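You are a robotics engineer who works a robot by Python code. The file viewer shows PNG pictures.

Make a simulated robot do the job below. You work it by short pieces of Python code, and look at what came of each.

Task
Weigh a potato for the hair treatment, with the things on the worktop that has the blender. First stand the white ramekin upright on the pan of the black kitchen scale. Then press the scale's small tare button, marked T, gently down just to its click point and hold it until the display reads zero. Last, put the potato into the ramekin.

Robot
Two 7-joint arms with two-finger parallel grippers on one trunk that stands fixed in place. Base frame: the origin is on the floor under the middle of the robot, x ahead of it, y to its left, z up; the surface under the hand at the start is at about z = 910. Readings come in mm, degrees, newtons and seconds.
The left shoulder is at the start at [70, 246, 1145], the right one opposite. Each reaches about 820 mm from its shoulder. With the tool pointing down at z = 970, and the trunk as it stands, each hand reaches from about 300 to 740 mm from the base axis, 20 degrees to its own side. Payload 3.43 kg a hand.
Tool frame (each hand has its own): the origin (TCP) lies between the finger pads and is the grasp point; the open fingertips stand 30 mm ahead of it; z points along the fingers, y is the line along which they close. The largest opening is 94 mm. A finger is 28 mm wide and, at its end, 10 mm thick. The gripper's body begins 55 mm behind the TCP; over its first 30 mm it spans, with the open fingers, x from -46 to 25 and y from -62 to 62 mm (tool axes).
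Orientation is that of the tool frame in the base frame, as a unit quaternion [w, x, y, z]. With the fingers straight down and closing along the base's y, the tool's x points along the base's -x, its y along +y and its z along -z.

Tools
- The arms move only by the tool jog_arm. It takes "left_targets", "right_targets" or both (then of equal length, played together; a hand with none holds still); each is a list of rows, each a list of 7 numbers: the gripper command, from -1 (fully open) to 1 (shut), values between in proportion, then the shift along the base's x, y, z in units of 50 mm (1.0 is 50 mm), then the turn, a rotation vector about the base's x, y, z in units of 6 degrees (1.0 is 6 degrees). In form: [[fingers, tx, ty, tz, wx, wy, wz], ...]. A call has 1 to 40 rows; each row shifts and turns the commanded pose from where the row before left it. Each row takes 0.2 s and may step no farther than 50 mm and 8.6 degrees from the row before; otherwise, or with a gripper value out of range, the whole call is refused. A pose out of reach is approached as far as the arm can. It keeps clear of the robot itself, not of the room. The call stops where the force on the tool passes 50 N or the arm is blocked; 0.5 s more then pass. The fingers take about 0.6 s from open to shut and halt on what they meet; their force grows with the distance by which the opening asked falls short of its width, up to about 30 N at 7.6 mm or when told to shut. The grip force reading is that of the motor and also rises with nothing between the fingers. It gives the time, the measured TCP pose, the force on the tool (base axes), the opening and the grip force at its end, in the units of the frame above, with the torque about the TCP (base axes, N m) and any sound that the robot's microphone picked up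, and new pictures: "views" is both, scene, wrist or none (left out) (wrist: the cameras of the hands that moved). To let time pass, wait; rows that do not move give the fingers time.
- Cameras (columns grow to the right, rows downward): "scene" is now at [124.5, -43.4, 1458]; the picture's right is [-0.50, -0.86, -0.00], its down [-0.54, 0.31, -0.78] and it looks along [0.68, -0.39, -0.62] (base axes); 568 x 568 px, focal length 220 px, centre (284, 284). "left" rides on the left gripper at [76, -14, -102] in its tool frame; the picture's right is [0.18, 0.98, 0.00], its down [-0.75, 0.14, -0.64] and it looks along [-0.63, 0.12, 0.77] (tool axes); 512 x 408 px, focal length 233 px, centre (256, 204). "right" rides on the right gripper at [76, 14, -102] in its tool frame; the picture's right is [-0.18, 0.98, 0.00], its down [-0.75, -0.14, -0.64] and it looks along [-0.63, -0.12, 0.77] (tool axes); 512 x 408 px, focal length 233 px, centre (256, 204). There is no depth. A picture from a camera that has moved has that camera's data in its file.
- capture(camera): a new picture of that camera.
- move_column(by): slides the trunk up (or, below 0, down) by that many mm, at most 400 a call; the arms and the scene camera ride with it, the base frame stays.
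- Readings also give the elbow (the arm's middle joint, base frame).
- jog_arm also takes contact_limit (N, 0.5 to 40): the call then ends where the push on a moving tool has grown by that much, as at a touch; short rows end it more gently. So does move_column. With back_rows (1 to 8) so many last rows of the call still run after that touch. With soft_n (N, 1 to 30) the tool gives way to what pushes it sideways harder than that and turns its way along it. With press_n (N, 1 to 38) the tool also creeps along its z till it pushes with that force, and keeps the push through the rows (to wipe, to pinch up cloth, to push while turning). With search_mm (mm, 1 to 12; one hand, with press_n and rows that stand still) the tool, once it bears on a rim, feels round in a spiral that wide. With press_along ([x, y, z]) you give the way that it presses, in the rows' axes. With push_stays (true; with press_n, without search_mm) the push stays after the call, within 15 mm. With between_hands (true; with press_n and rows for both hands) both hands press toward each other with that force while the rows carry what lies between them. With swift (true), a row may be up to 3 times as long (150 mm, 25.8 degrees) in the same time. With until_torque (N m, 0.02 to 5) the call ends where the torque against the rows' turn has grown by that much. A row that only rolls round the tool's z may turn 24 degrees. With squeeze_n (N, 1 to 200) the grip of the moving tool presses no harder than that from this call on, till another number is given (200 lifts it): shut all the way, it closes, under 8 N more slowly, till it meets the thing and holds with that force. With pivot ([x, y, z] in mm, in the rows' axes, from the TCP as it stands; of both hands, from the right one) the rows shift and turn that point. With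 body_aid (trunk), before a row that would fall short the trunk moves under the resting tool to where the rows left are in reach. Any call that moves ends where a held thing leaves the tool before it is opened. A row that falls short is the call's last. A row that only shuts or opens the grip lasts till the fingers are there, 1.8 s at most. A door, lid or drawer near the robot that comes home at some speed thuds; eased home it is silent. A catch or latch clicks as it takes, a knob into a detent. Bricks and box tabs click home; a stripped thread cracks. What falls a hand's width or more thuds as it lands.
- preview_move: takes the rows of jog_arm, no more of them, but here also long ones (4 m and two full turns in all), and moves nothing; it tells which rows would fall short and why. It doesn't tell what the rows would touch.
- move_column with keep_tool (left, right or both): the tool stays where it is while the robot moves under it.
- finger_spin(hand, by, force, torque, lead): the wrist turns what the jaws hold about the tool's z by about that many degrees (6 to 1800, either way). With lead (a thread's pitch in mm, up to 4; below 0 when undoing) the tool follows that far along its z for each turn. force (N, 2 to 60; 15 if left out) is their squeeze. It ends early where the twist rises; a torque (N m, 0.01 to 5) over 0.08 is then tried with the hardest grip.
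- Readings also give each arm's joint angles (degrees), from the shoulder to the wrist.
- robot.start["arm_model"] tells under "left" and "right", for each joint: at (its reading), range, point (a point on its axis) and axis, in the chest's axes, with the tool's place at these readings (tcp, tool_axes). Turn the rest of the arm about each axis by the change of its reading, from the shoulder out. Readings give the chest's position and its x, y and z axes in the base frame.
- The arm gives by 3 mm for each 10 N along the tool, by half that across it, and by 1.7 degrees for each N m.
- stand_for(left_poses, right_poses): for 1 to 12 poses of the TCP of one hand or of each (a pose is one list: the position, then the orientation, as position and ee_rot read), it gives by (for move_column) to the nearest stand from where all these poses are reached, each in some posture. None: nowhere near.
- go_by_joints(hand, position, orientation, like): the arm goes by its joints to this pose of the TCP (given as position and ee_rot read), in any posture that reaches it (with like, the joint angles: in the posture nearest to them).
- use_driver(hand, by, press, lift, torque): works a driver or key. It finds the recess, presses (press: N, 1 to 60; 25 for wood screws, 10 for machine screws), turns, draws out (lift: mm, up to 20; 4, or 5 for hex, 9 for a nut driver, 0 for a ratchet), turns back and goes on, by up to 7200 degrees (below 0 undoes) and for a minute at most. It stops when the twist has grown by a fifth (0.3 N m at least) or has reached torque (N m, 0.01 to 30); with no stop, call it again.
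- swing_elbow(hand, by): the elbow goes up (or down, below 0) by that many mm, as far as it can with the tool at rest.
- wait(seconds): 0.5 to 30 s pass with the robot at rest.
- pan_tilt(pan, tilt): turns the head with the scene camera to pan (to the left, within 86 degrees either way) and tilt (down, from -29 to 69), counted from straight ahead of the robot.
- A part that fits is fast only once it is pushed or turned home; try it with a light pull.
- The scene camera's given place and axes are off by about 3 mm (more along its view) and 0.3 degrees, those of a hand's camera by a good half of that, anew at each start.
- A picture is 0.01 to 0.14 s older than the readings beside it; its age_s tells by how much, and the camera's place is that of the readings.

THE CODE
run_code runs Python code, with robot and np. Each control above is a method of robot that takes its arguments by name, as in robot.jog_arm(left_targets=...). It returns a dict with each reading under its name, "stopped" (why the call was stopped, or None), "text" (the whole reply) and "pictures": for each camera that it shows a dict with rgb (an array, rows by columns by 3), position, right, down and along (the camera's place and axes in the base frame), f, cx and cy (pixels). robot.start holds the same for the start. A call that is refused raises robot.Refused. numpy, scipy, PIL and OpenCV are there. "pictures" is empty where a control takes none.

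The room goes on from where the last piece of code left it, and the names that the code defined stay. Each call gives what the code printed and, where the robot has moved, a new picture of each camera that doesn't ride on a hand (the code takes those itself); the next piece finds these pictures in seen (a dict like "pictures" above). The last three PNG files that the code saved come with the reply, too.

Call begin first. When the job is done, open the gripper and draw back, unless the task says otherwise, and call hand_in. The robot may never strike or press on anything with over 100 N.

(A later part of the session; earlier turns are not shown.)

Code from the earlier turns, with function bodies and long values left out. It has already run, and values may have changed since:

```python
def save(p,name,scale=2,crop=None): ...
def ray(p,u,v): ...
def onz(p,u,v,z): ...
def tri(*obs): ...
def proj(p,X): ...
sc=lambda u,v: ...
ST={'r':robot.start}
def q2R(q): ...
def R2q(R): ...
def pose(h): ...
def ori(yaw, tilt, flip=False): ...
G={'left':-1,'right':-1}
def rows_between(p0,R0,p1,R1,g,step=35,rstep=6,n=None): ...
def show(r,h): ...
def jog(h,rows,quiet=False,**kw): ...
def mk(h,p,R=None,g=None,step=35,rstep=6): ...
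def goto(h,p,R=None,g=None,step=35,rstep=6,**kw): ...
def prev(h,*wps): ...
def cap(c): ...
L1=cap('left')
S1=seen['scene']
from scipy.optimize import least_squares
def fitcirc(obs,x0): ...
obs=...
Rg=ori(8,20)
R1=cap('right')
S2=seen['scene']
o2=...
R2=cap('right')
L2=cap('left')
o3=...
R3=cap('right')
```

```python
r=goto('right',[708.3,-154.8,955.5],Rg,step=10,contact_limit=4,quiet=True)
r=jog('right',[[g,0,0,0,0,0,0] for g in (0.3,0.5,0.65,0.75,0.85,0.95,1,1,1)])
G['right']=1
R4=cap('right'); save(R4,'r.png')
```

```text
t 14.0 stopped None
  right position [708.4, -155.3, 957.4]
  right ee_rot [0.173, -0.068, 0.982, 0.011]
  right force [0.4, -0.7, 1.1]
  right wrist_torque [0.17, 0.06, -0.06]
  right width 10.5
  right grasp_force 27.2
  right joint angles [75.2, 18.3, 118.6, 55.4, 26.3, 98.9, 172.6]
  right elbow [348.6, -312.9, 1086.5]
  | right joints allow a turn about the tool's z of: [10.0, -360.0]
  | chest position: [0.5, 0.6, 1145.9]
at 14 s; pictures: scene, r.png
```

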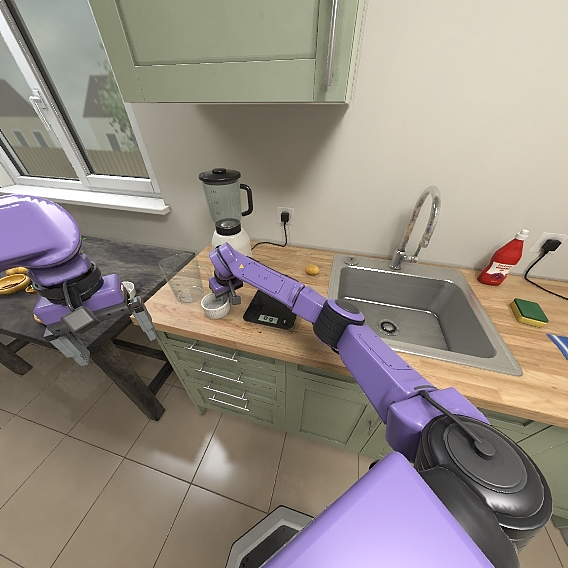

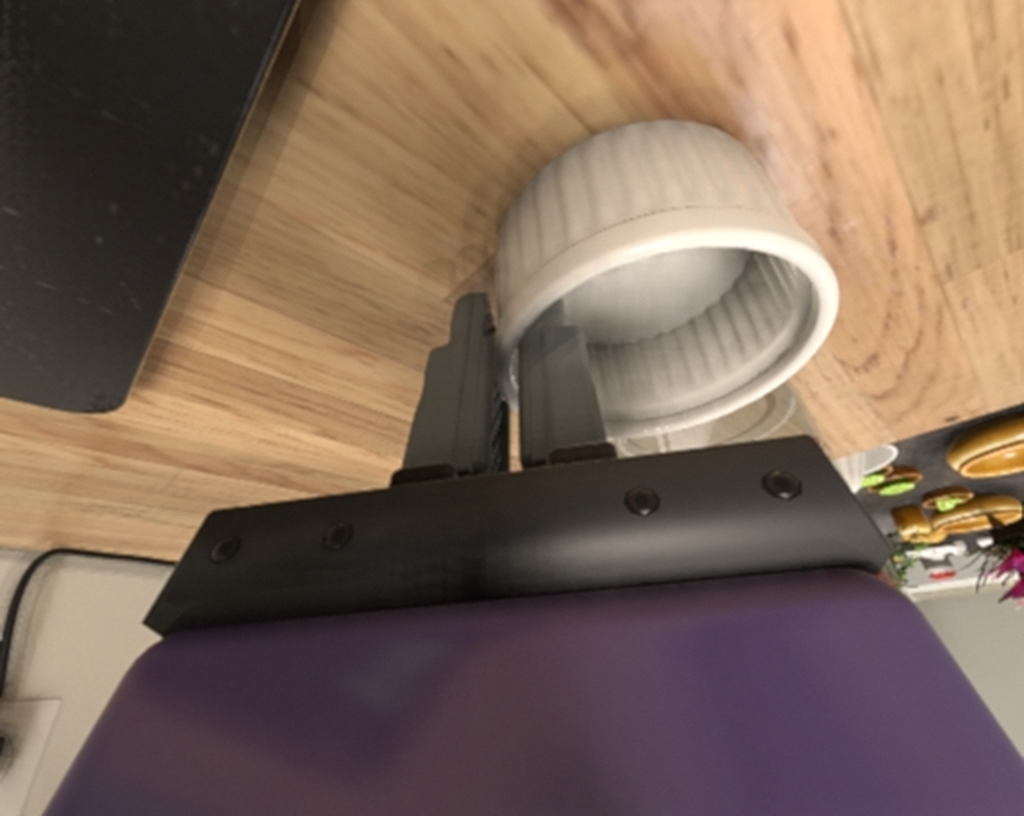

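```python
Pgrasp,Rgrasp=pose('right')
r=goto('right',[704,-157,1010],Rg,step=8)
r=robot.wait(seconds=1); ST['r']=r; show(r,'right')
R5=cap('right'); save(R5,'r.png')
save(cap('scene'),'s.png',6,(170,220,330,350))
```

```text
t 16.0 stopped None
  right position [705.0, -156.5, 1008.0]
  right ee_rot [0.175, -0.07, 0.982, 0.009]
  right force [-0.2, 1.1, -2.3]
  right wrist_torque [-0.06, 0.0, 0.02]
  right width 9.9
  right grasp_force 26.4
  right joint angles [80.3, 19.5, 117.6, 57.4, 27.0, 104.7, 170.9]
  right elbow [352.0, -318.4, 1110.7]
  | right joints allow a turn about the tool's z of: [10.0, -350.0]
  | chest position: [0.8, 0.5, 1145.9]
t 17.0 stopped None
  right position [705.0, -156.4, 1008.2]
  right ee_rot [0.176, -0.07, 0.982, 0.01]
  right force [0.7, 0.7, -2.0]
  right wrist_torque [-0.07, 0.0, 0.04]
  right width 9.9
  right grasp_force 25.7
  right joint angles [80.3, 19.5, 117.6, 57.4, 26.9, 104.7, 170.9]
  right elbow [352.0, -318.4, 1110.7]
  | chest position: [0.8, 0.5, 1145.9]
at 17 s; pictures: scene, r.png, s.png
```

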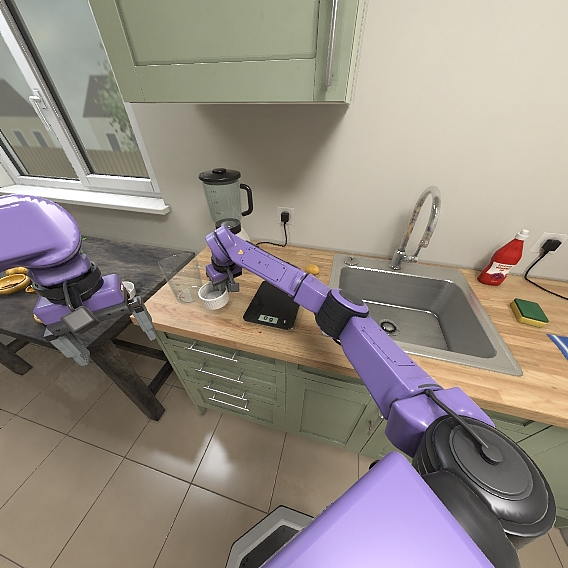

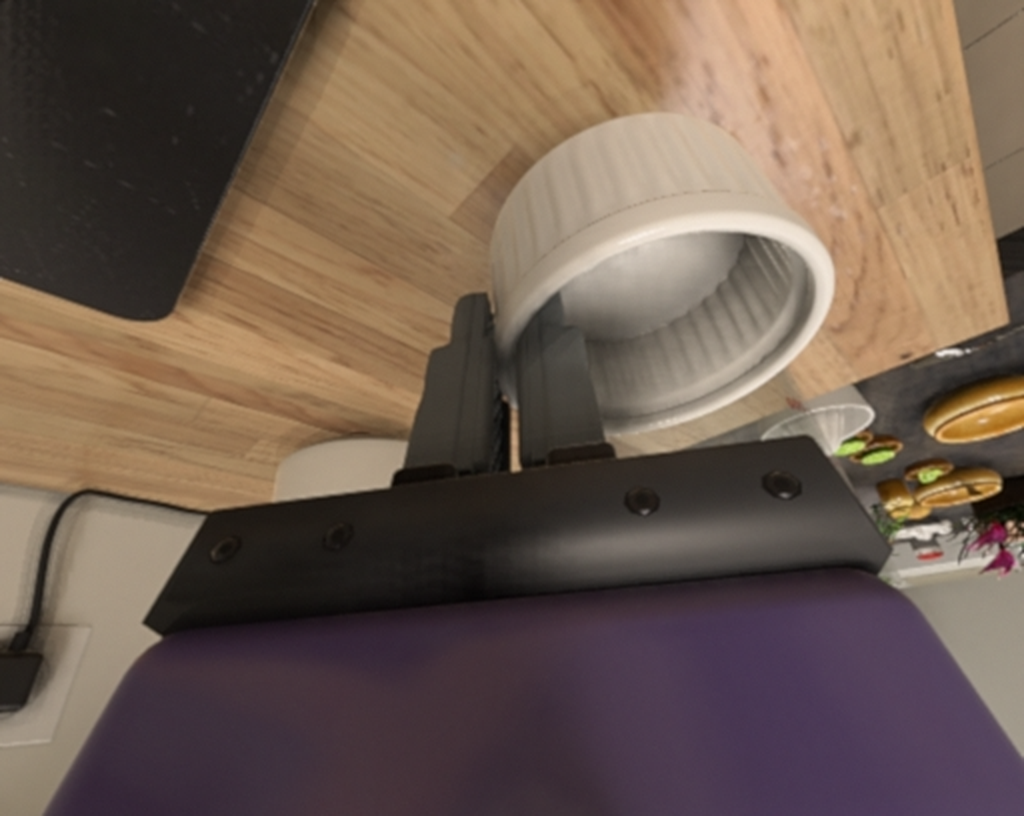

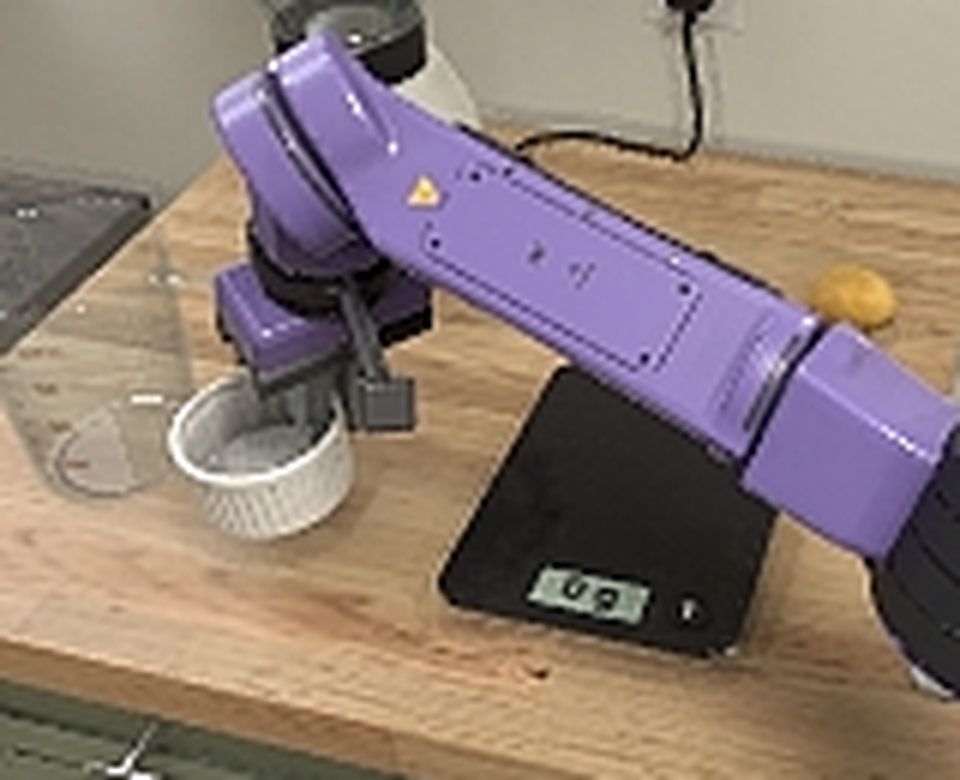

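```python
r=prev('right',([641,-358,1012],Rg),([641,-358,975],Rg))
if 'every row' in r['text']:
    r=goto('right',[641,-358,1012],Rg,step=15)
    R6=cap('right'); save(R6,'r.png')
    save(cap('scene'),'s.png',6,(200,220,360,350))
```

```text
5 every row is in reach
t 20.4 stopped None
  right position [640.6, -357.7, 1013.9]
  right ee_rot [0.173, -0.069, 0.982, 0.011]
  right force [0.2, -0.9, -1.1]
  right wrist_torque [-0.04, 0.01, -0.01]
  right width 9.9
  right grasp_force 25.9
  right joint angles [72.8, 51.3, 124.3, 78.2, 36.2, 106.8, 158.5]
  right elbow [266.3, -457.8, 1098.1]
  | right joints allow a turn about the tool's z of: [20.0, -340.0]
  | chest position: [0.3, -0.7, 1141.3]
at 20 s; pictures: scene, r.png, s.png
```

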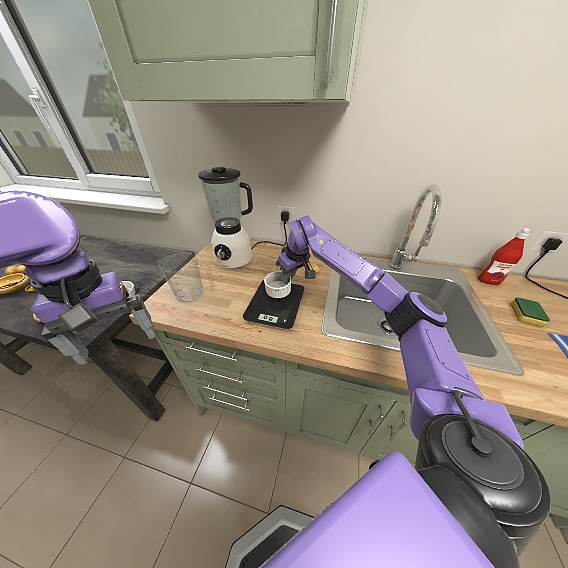

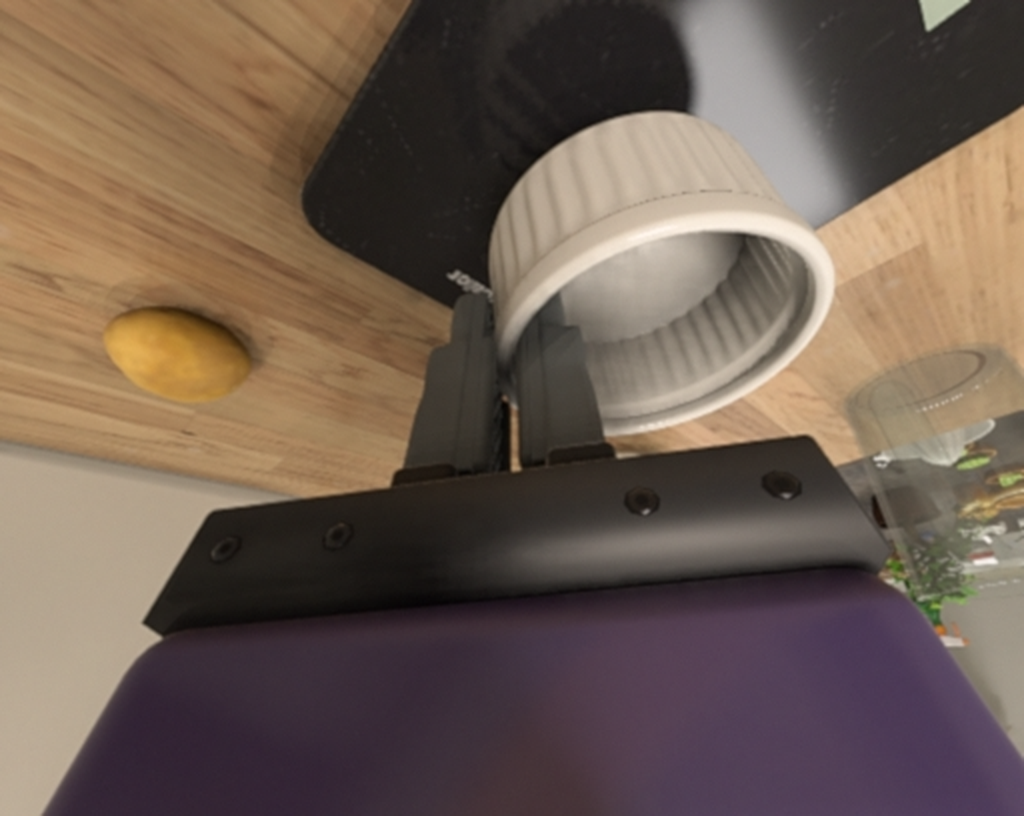

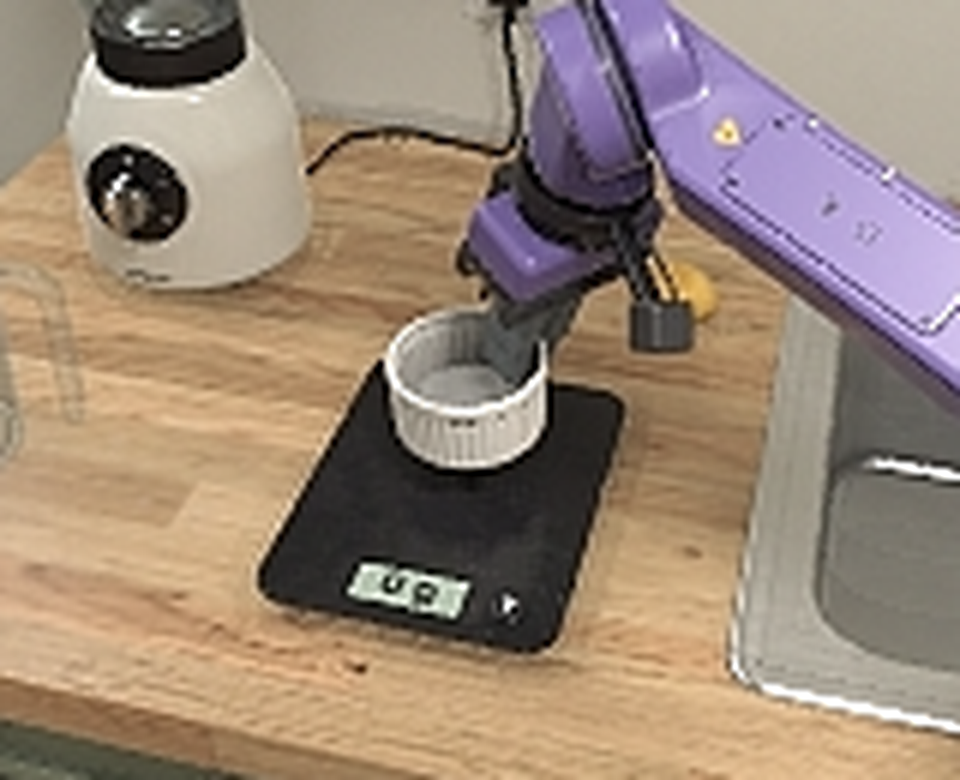

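```python
r=goto('right',[641,-358,988],Rg,step=8,contact_limit=4)
r=goto('right',[641,-358,966],Rg,step=1.2,contact_limit=2.5)
r=robot.wait(seconds=0.8); ST['r']=r; show(r,'right')
R7=cap('right'); save(R7,'r.png')
save(cap('scene'),'s.png',8,(220,240,340,340))
```

```text
t 22.0 stopped None
  right position [640.1, -357.7, 987.9]
  right ee_rot [0.172, -0.069, 0.983, 0.016]
  right force [0.0, 0.3, -2.1]
  right wrist_torque [-0.05, -0.01, 0.01]
  right width 9.9
  right grasp_force 25.7
  right joint angles [69.6, 51.4, 124.9, 78.2, 37.1, 103.5, 159.9]
  right elbow [261.9, -455.7, 1087.5]
  | right joints allow a turn about the tool's z of: [20.0, -340.0]
  | chest position: [0.4, -0.4, 1141.3]
t 24.6 stopped stopped in row 10 (right hand): the force on the tool changed by as much as was asked; the commanded pose now lies on the row's line, as far along as the tool got
  right position [640.0, -358.7, 979.2]
  right ee_rot [0.172, -0.069, 0.983, 0.018]
  right force [-0.4, 0.7, -1.5]
  right wrist_torque [-0.02, 0.0, 0.01]
  right width 9.9
  right grasp_force 25.7
  right joint angles [68.4, 51.5, 125.1, 78.3, 37.5, 102.2, 160.5]
  right elbow [259.8, -455.0, 1084.0]
  | right joints allow a turn about the tool's z of: [20.0, -340.0]
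  | chest position: [0.3, -0.3, 1141.2]
  | stopped in row 10 (right hand): the force on the tool changed by as much as was asked; the commanded pose now lies on the row's line, as far along as the tool got
t 25.4 stopped None
  right position [640.8, -357.9, 979.1]
  right ee_rot [0.173, -0.068, 0.982, 0.015]
  right force [0.5, -0.4, -0.4]
  right wrist_torque [0.03, 0.03, 0.01]
  right width 9.9
  right grasp_force 26.5
  right joint angles [68.2, 51.8, 125.2, 79.0, 37.3, 101.9, 160.9]
  right elbow [262.2, -457.9, 1085.6]
  | chest position: [0.4, -0.3, 1141.3]
at 25 s; pictures: scene, r.png, s.png
```

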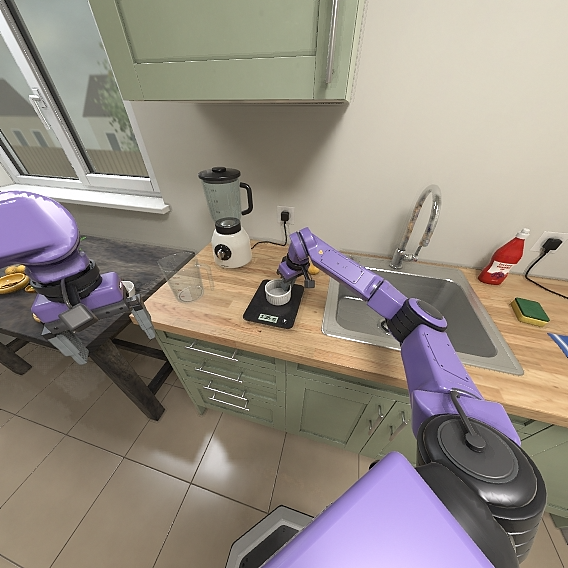

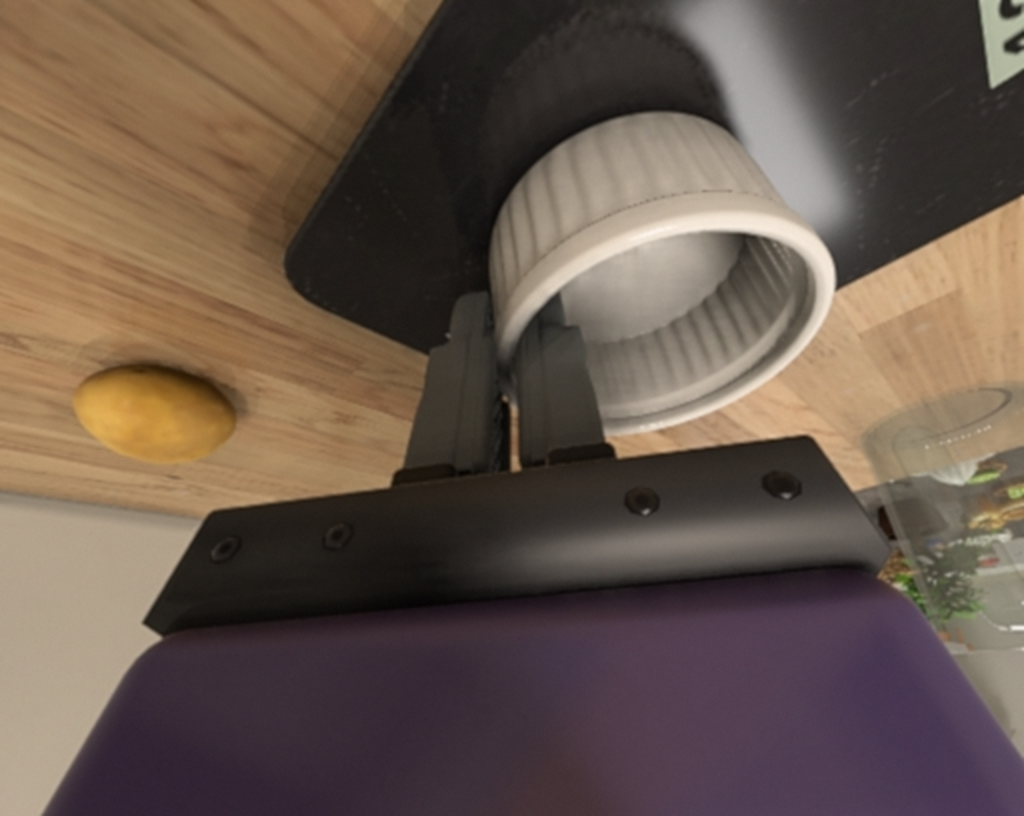

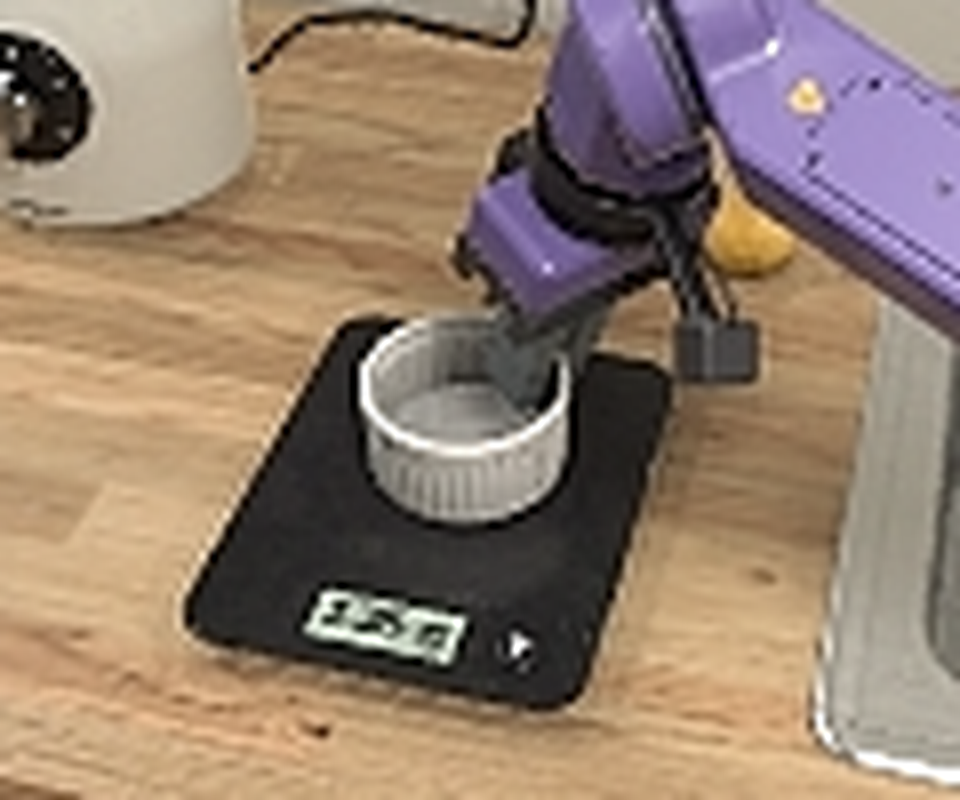

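```python
r=jog('right',[[1,0,0,-0.012,0,0,0],[1,0,0,-0.012,0,0,0]],contact_limit=3,quiet=True)
r=jog('right',[[g,0,0,0,0,0,0] for g in (0.88,0.8,0.73,0.66,0.58,0.5,0.4,0.3,0.3)])
G['right']=0.3
p,_=pose('right')
r=goto('right',p+[-8,-1,45],Rg,step=8,contact_limit=4)
r=goto('right',[600,-350,1070],Rg,step=20)
R8=cap('right'); save(R8,'r.png')
save(cap('scene'),'s.png',8,(220,240,340,340))
```

```text
t 28.4 stopped None
  right position [640.1, -358.2, 977.3]
  right ee_rot [0.172, -0.069, 0.983, 0.015]
  right force [-0.2, -0.1, -0.5]
  right wrist_torque [-0.04, -0.01, 0.0]
  right width 32.4
  right grasp_force 0.1
  right joint angles [68.3, 51.6, 124.9, 78.7, 37.3, 102.0, 160.7]
  right elbow [264.2, -459.2, 1082.8]
  | right joints allow a turn about the tool's z of: [20.0, -340.0]
  | chest position: [0.1, -0.3, 1141.3]
t 30.9 stopped None
  right position [632.8, -361.3, 1021.3]
  right ee_rot [0.176, -0.07, 0.982, 0.013]
  right force [-0.3, -0.6, 0.4]
  right wrist_torque [0.0, 0.01, 0.02]
  right width 32.4
  right grasp_force 0.0
  right joint angles [73.5, 53.1, 123.9, 80.4, 37.1, 107.5, 159.0]
  right elbow [259.6, -461.9, 1102.4]
  | right joints allow a turn about the tool's z of: [20.0, -340.0]
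  | chest position: [0.2, -0.3, 1141.3]
t 32.3 stopped None
  right position [599.7, -348.7, 1070.5]
  right ee_rot [0.171, -0.067, 0.983, 0.011]
  right force [0.1, -0.7, 0.5]
  right wrist_torque [0.01, 0.0, -0.01]
  right width 32.4
  right grasp_force 0.0
  right joint angles [78.7, 57.0, 123.0, 88.2, 37.1, 116.0, 159.9]
  right elbow [249.2, -476.7, 1118.5]
  | right joints allow a turn about the tool's z of: [20.0, -340.0]
  | chest position: [0.3, -0.3, 1141.3]
at 32 s; pictures: scene, r.png, s.png
```

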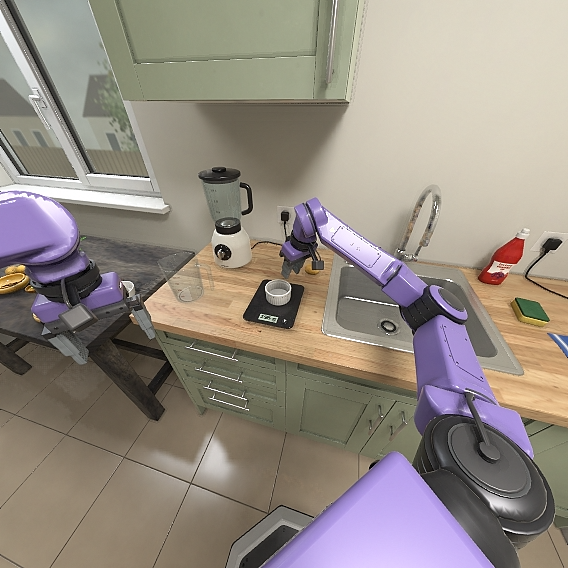

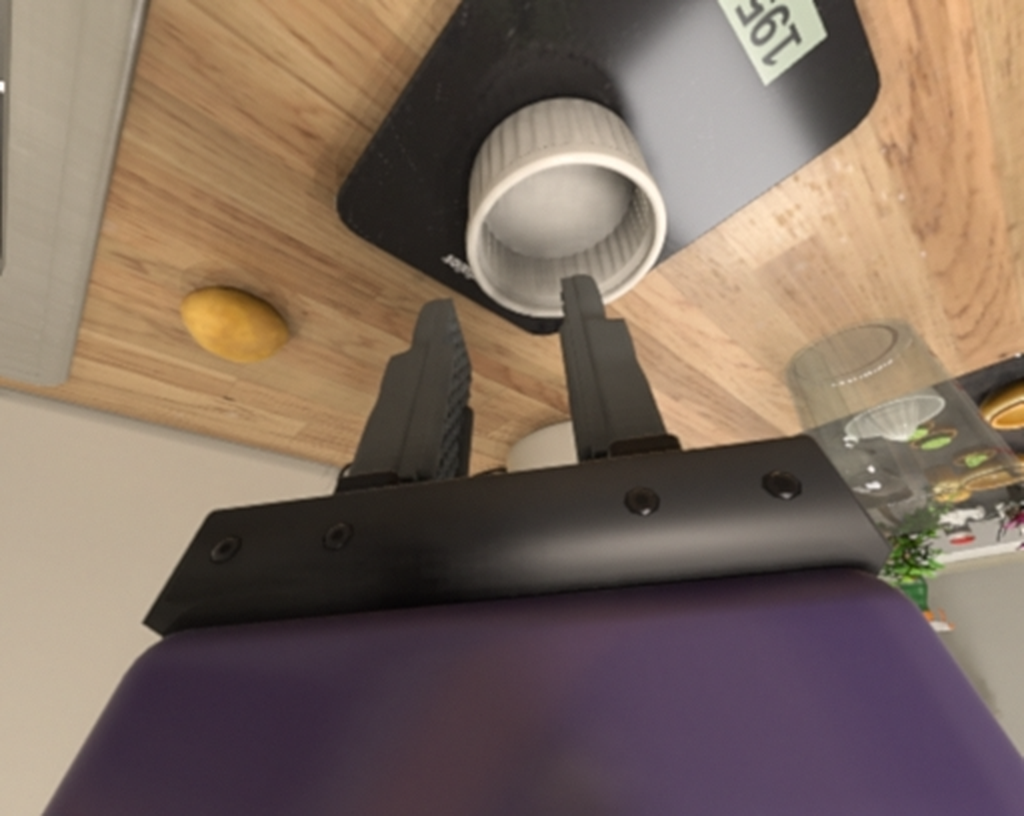

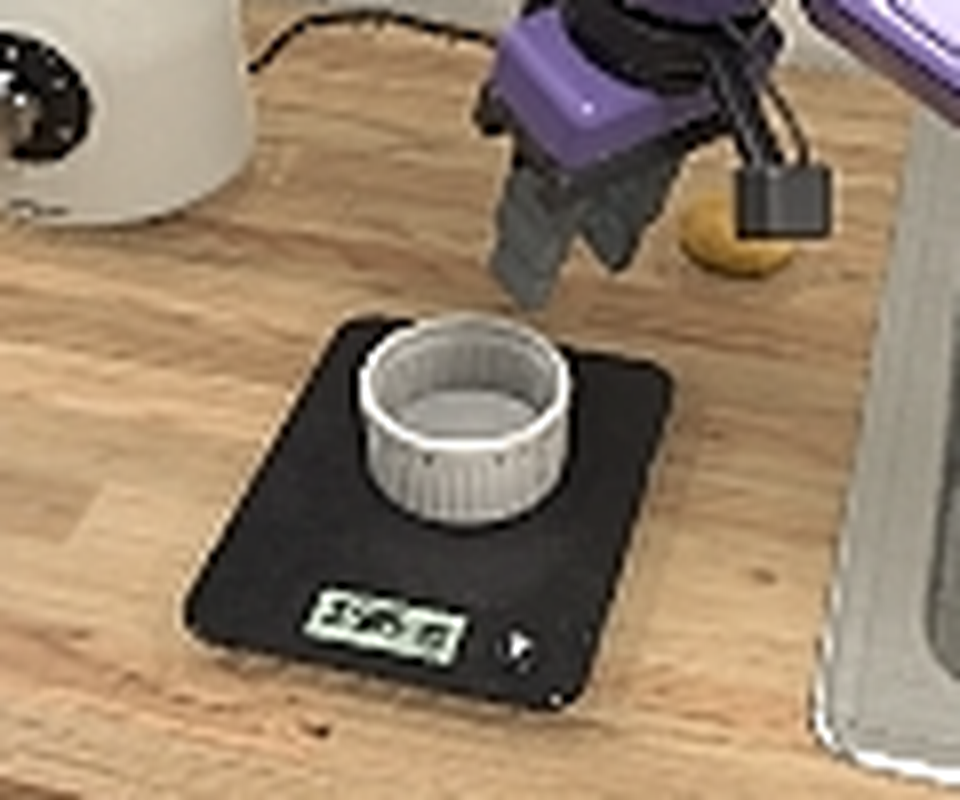

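```python
Rp=ori(8,15)
r=prev('right',([525,-283,1030],Rp),([525,-283,960],Rp))
r=goto('right',[525,-300,1040],Rp,g=1,step=20)
R9=cap('right'); save(R9,'r.png')
r=goto('right',[520,-283,995],Rp,step=12)
R10=cap('right'); save(R10,'r2.png')
```

```text
4 every row is in reach
t 33.8 stopped None
  right position [525.3, -299.8, 1039.3]
  right ee_rot [0.129, -0.07, 0.989, 0.008]
  right force [0.2, 0.5, -0.3]
  right wrist_torque [0.0, -0.01, -0.02]
  right width 0.0
  right grasp_force 20.1
  right joint angles [73.3, 63.4, 123.0, 107.4, 39.3, 119.4, 171.1]
  right elbow [221.6, -493.6, 1112.6]
  | right joints allow a turn about the tool's z of: [10.0, -350.0]
  | chest position: [0.4, -0.3, 1141.3]
t 35.1 stopped None
  right position [521.1, -283.0, 995.2]
  right ee_rot [0.13, -0.07, 0.989, 0.008]
  right force [-0.7, -0.4, -0.7]
  right wrist_torque [0.0, -0.05, 0.02]
  right width 0.0
  right grasp_force 20.9
  right joint angles [58.0, 59.7, 133.9, 110.7, 30.6, 120.2, 172.1]
  right elbow [221.2, -483.8, 1073.3]
  | right joints allow a turn about the tool's z of: [10.0, -360.0]
  | chest position: [0.3, -0.3, 1141.5]
at 35 s; pictures: scene, r.png, r2.png
```

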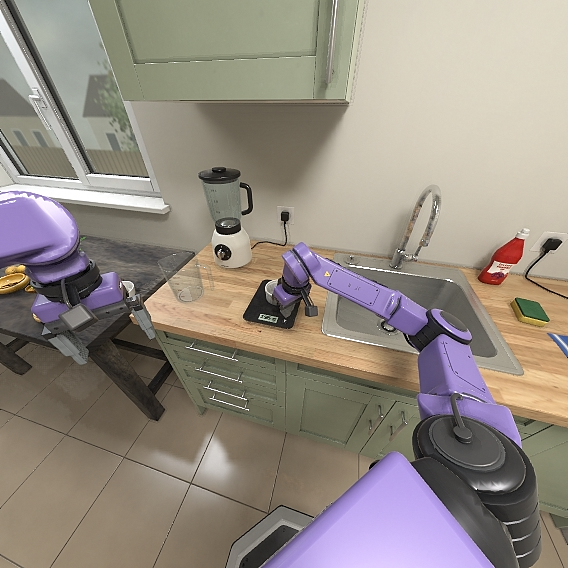

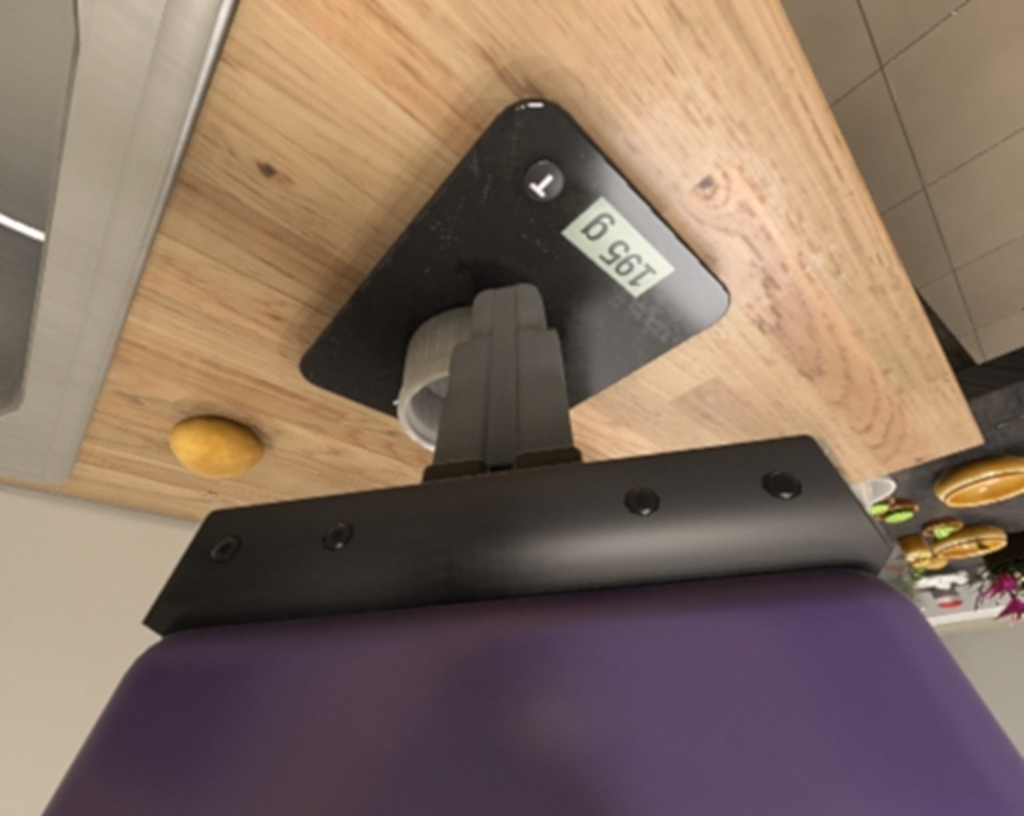

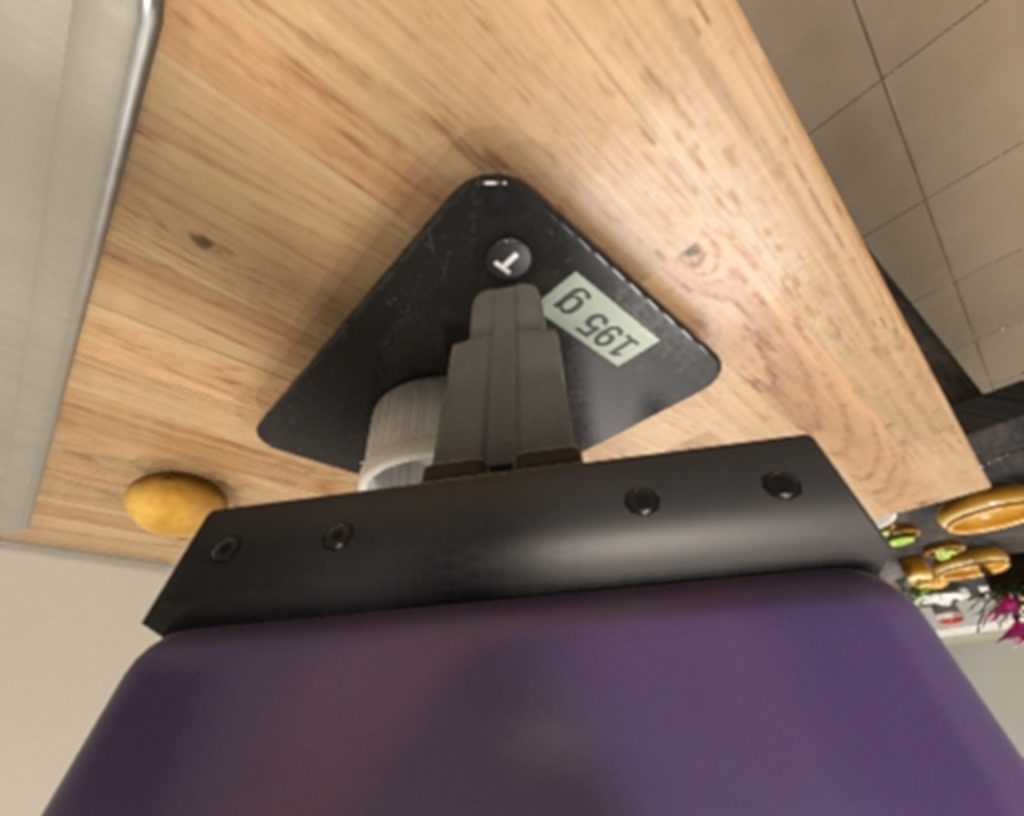

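```python
save(R9,'a.png',14,(245,65,300,120))
save(R10,'b.png',12,(220,105,295,185))
save(L1,'c.png',16,(30,0,80,50))
```

```text
at 35 s; pictures: a.png, b.png, c.png
```

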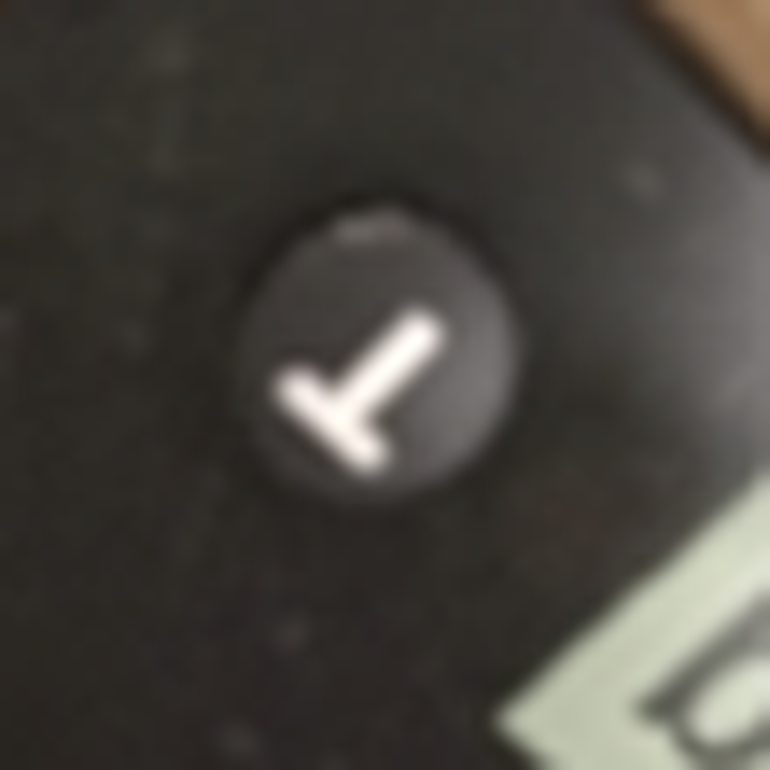

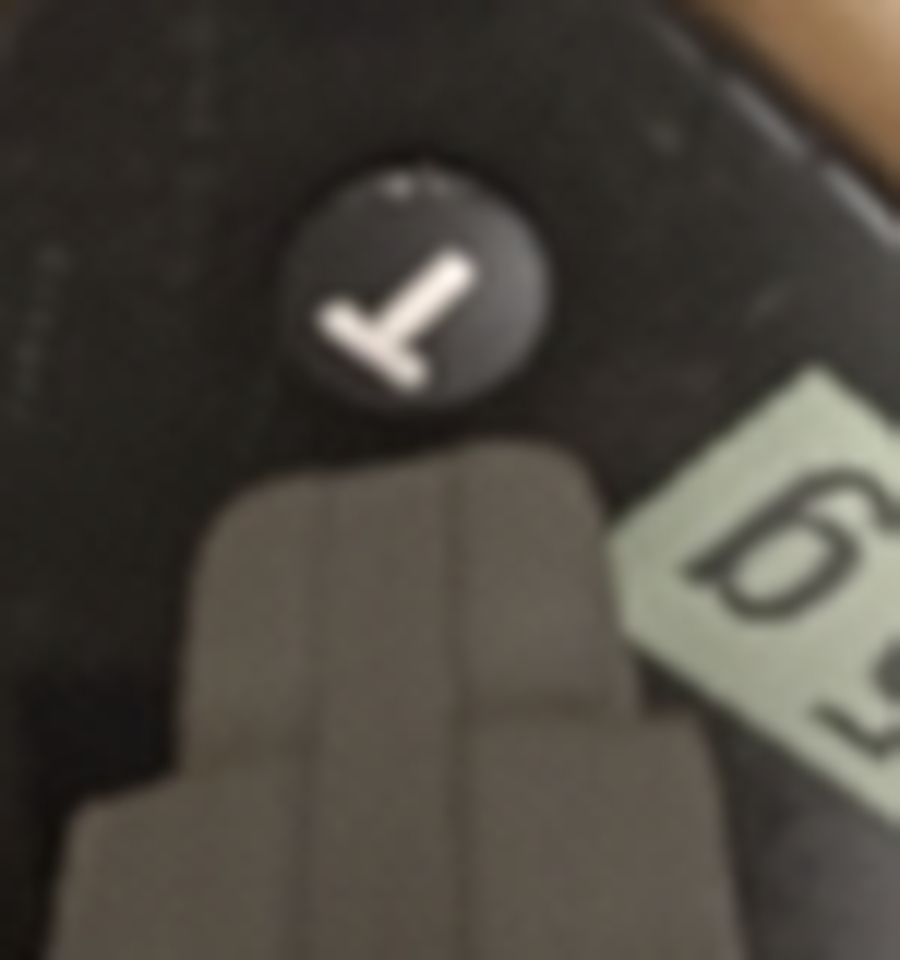

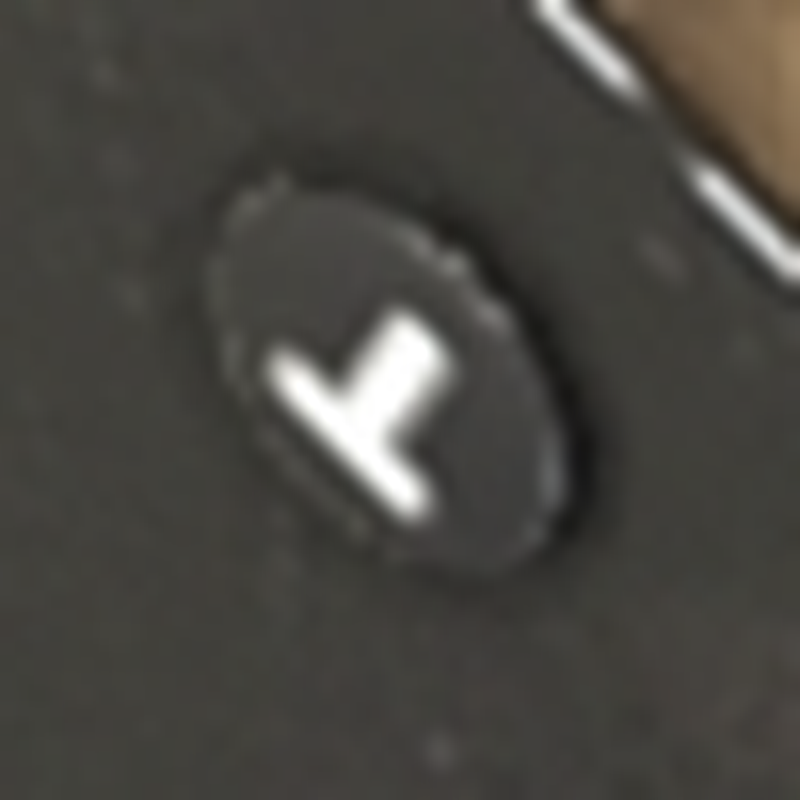

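```python
a=lambda u,v:(R9,245+u/14,65+v/14)
b=lambda u,v:(R10,220+u/12,105+v/12)
c=lambda u,v:(L1,30+u/16,v/16)
print('T foot',tri(a(428,322),b(460,262),c(425,338)),tri(a(428,322),b(460,262)))
print('T junction',tri(a(332,420),b(372,345),c(348,435)),tri(a(332,420),b(372,345)))
print('centre',tri(a(380,362),b(415,295),c(385,380)))
print('disp corner',tri(a(497,720),b(608,545),(L1,75,59)))
print('disp corner2',tri((R9,301,98),b(815,367),(L1,89,42)))
for z in (928,930,932):
    print(z,onz(*b(415,295),z),np.linalg.norm(onz(*b(280,300),z)-onz(*b(552,290),z)),onz(*a(380,362),z))
p,R=pose('right')
for uv in [(200,540),(260,482),(320,470),(390,458),(455,447),(540,443),(595,480)]:
    o,d=ray(*b(*uv)); o=R.inv().apply(o-p); d=R.inv().apply(d)
    print(uv,o+d*(30-o[2])/d[2])
```

```text
T foot (array([ 525.3, -279. ,  932. ]), [0.4, 0.1, 0.4]) (array([ 526.5, -279. ,  930.5]), [0.1, 0.1])
T junction (array([ 530.8, -284.7,  932.3]), [0.3, 0.1, 0.3]) (array([ 531.7, -284.7,  931.2]), [0.1, 0.1])
centre (array([ 527.7, -281.9,  931.9]), [0.3, 0.2, 0.2])
disp corner (array([ 553.7, -271.9,  928.7]), [1.7, 2.9, 1.4])
disp corner2 (array([ 537.5, -256.2,  928.4]), [0.4, 0.2, 0.6])
928 [ 530.5 -281.9  928. ] 17.073037201134063 [ 530.2 -281.4  928. ]
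930 [ 529. -282.  930.] 16.84075098071049 [ 529.1 -281.6  930. ]
932 [ 527.5 -282.   932. ] 16.608464760286914 [ 527.9 -281.8  932. ]
(200, 540) [ 12.4 -10.5  30. ]
(260, 482) [15.  -6.8 30. ]
(320, 470) [15.1 -3.6 30. ]
(390, 458) [15.1  0.  30. ]
(455, 447) [15.   3.4 30. ]
(540, 443) [14.4  7.7 30. ]
(595, 480) [11.9 10.1 30. ]
at 35 s; pictures: none, as the robot has not moved
```

```python
EDGE=np.array([14.5,0,30])
def edge(): p,R=pose('right'); return p+R.apply(EDGE)
r=goto('right',np.array([527,-282,945])-Rp.apply(EDGE),Rp,step=6,contact_limit=3,quiet=True)
r=goto('right',np.array([527,-282,936.5])-Rp.apply(EDGE),Rp,step=2,contact_limit=2.5)
print(edge())
r=robot.wait(seconds=1.5); ST['r']=r; show(r,'right'); print(edge())
R11=cap('right'); save(R11,'r.png',4,(170,100,400,260))
print(proj(R11,[528,-282,932]),proj(R11,edge()))
```

```text
t 37.8 stopped None
  right position [532.5, -280.5, 970.3]
  right ee_rot [0.132, -0.065, 0.989, 0.012]
  right force [0.2, -0.9, -0.5]
  right wrist_torque [0.01, 0.01, -0.03]
  right width 0.0
  right grasp_force 20.8
  right joint angles [53.6, 57.0, 135.4, 108.3, 28.1, 117.2, 172.8]
  right elbow [225.7, -476.9, 1057.4]
  | right joints allow a turn about the tool's z of: [10.0, -360.0]
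  | chest position: [1.3, 0.5, 1142.8]
[ 526.4 -281.1  937.5]
t 39.2 stopped None
  right position [532.5, -280.5, 970.4]
  right ee_rot [0.133, -0.065, 0.989, 0.011]
  right force [-0.5, -0.2, -1.3]
  right wrist_torque [-0.03, 0.01, 0.02]
  right width 0.0
  right grasp_force 21.2
  right joint angles [53.7, 57.0, 135.4, 108.3, 28.1, 117.2, 172.8]
  right elbow [225.7, -476.9, 1057.4]
  | chest position: [1.3, 0.5, 1142.8]
[ 526.5 -281.2  937.6]
[249.1 139.8] [250.7 143.9]
at 39 s; pictures: scene, r.png
```

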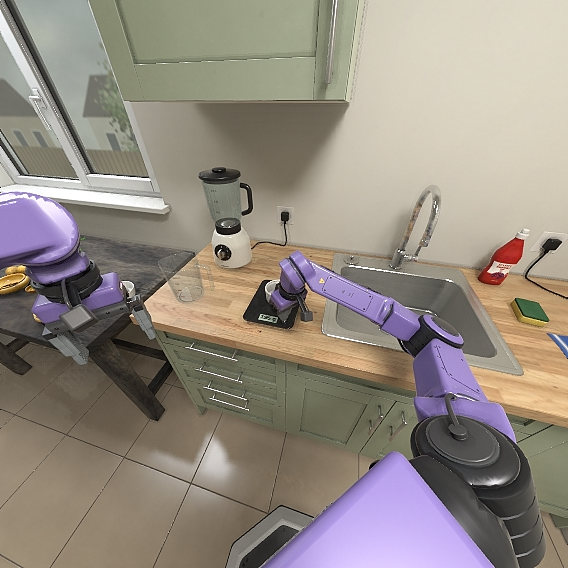

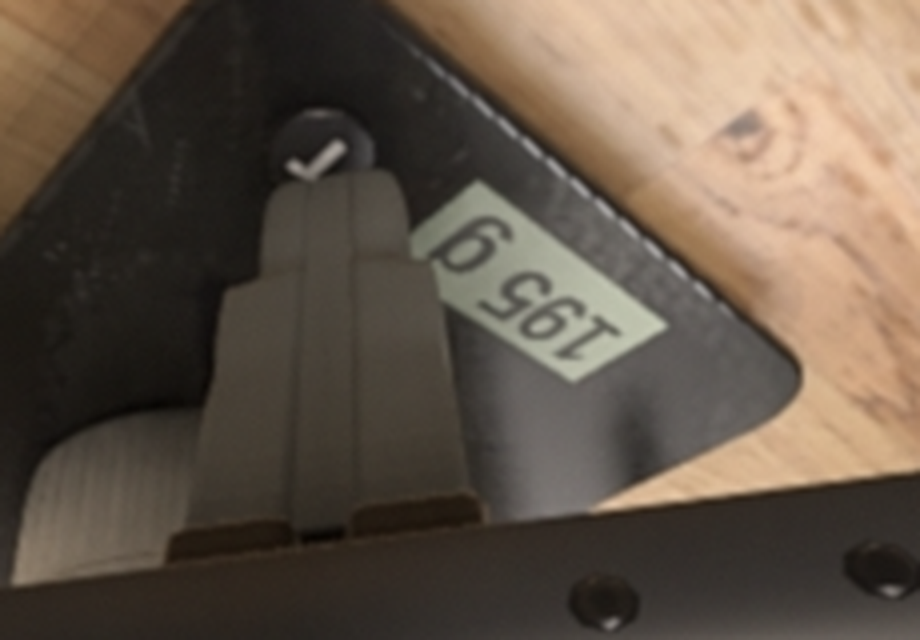

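```python
def extra(r): return [l for l in r['text'].split('\n') if not l.startswith(('left_','right_','time','chest','head pan','trunk travel','right joints allow'))]
def step(dz,dx=0,dy=0,hold=2):
    r=jog('right',[[1,dx/50,dy/50,dz/50,0,0,0]]+[[1,0,0,0,0,0,0]]*hold,quiet=True)
    print(r['time'],edge(),r['right_force'],r['stopped'],extra(r))
    return r
shots=[]
r=step(-1.5,0.3,-0.7)
for i in range(14):
    r=step(-0.5)
    t=r['text'].lower()
    if 'click' in t or 'sound' in t or r['right_force'][2]>2.5 or r['stopped']: break
print(r['text'])
R12=cap('right'); save(R12,'r.png',4,(170,100,400,260))
```

```text
39.9 [ 526.2 -281.4  936.7] [-0.8, 0.3, 0.3] None []
40.6 [ 526.4 -282.6  936.6] [-0.1, -0.3, 0.3] None []
41.3 [ 526.4 -282.5  936.6] [0.2, -0.1, 0.1] None []
42.0 [ 526.3 -282.8  934.7] [0.5, 0.3, -0.3] None []
42.7 [ 526.3 -282.7  934.7] [-0.1, -0.6, -0.1] None []
43.4 [ 525.7 -282.3  933.1] [1.0, -0.2, -0.2] None []
44.1 [ 525.9 -282.3  932.9] [-0.4, 0.2, 0.1] None []
44.8 [ 527.  -282.8  932.8] [-0.2, 0.0, -0.2] None []
45.5 [ 527.  -282.7  932.8] [-0.5, -0.7, 0.2] None []
46.2 [ 527.  -282.7  932.8] [-0.1, 0.5, 0.0] None []
46.9 [ 527.  -282.7  932.8] [0.3, 0.4, 0.1] None []
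47.6 [ 526.8 -281.7  929.9] [-0.7, 0.2, -0.3] None []
48.3 [ 527.1 -284.2  930.1] [-0.2, 0.2, 1.0] None []
49.0 [ 527.1 -284.2  930.1] [-0.5, -0.1, 1.2] None []
49.7 [ 527.2 -282.9  929.6] [0.1, 0.3, 2.2] None []
time: 49.7
left_position: [481.6, 91.5, 1151.7]
left_ee_rot: [0.0, 0.0, 1.0, 0.0]
left_force: [0.4, 0.1, -0.9]
left_mean force: [0.16, -0.01, 0.17]
left_wrist_torque: [0.01, -0.02, 0.0]
left_width: 93.8
left_grasp_force: 0.0
left_joint angles: [150.7, 16.2, 44.2, 90.4, -3.2, -94.7, 71.6]
left_elbow: [228.0, 307.8, 1379.4]
right_position: [533.2, -282.2, 962.4]
right_ee_rot: [0.133, -0.065, 0.989, 0.011]
right_force: [0.1, 0.3, 2.2]
right_mean force: [1.01, -0.39, 1.28]
right_wrist_torque: [-0.03, -0.01, 0.01]
right_width: 0.0
right_grasp_force: 20.4
right_joint angles: [52.3, 57.2, 135.6, 108.4, 28.1, 115.9, 173.3]
right_elbow: [221.0, -474.7, 1052.0]
right joints allow a turn about the tool's z of: [0.0, -360.0]
trunk travel left (down, up): [-721.0, 119.0]
chest position: [1.2, 0.5, 1142.8]
chest axes: [[1.0, 0.0, -0.0001], [0.0, 1.0, 0.0001], [0.0001, -0.0001, 1.0]]
head pan, tilt: [-30.2, 38.5]
at 50 s; pictures: scene, r.png
```

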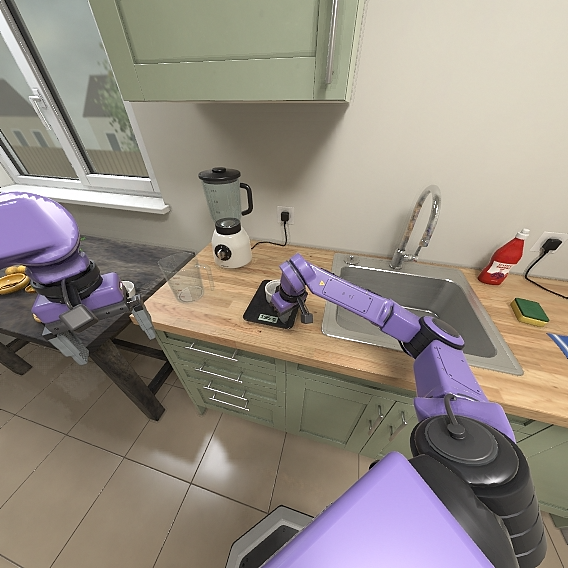

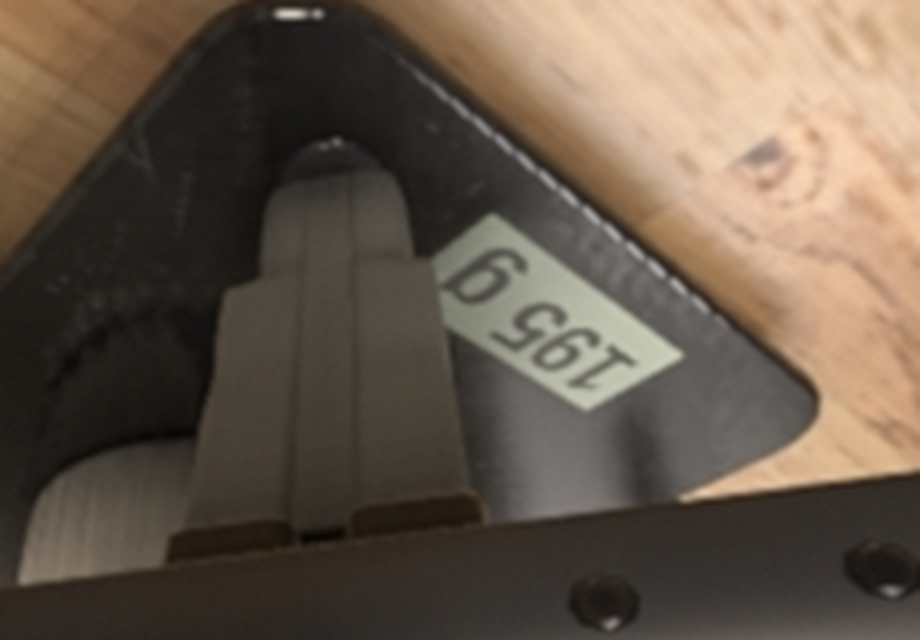

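```python
def step(dz,dx=0,dy=0,hold=3):
    r=jog('right',[[1,dx/50,dy/50,dz/50,0,0,0]]+[[1,0,0,0,0,0,0]]*hold,quiet=True)
    print(r['time'],edge(),r['right_force'],r.get('right_mean force'),r['stopped'],extra(r))
    return r
for i in range(8):
    r=step(-0.4)
    t=r['text'].lower()
    if 'click' in t or 'sound' in t or extra(r) or r['right_mean force'][2]>4.0 or r['stopped']: break
R12=cap('right'); save(R12,'r.png',4,(170,100,400,260))
```

```text
50.6 [ 527.1 -282.9  929.5] [0.7, -0.2, 2.1] [0.77, -0.57, 1.53] None []
51.5 [ 527.1 -282.9  929.5] [0.6, 0.2, 1.4] [0.42, -0.4, 1.46] None []
52.4 [ 524.9 -282.6  928.9] [-0.4, -0.3, 1.5] [-0.12, -0.46, 2.0] None ['heard: click']
at 52 s; pictures: scene, r.png
```

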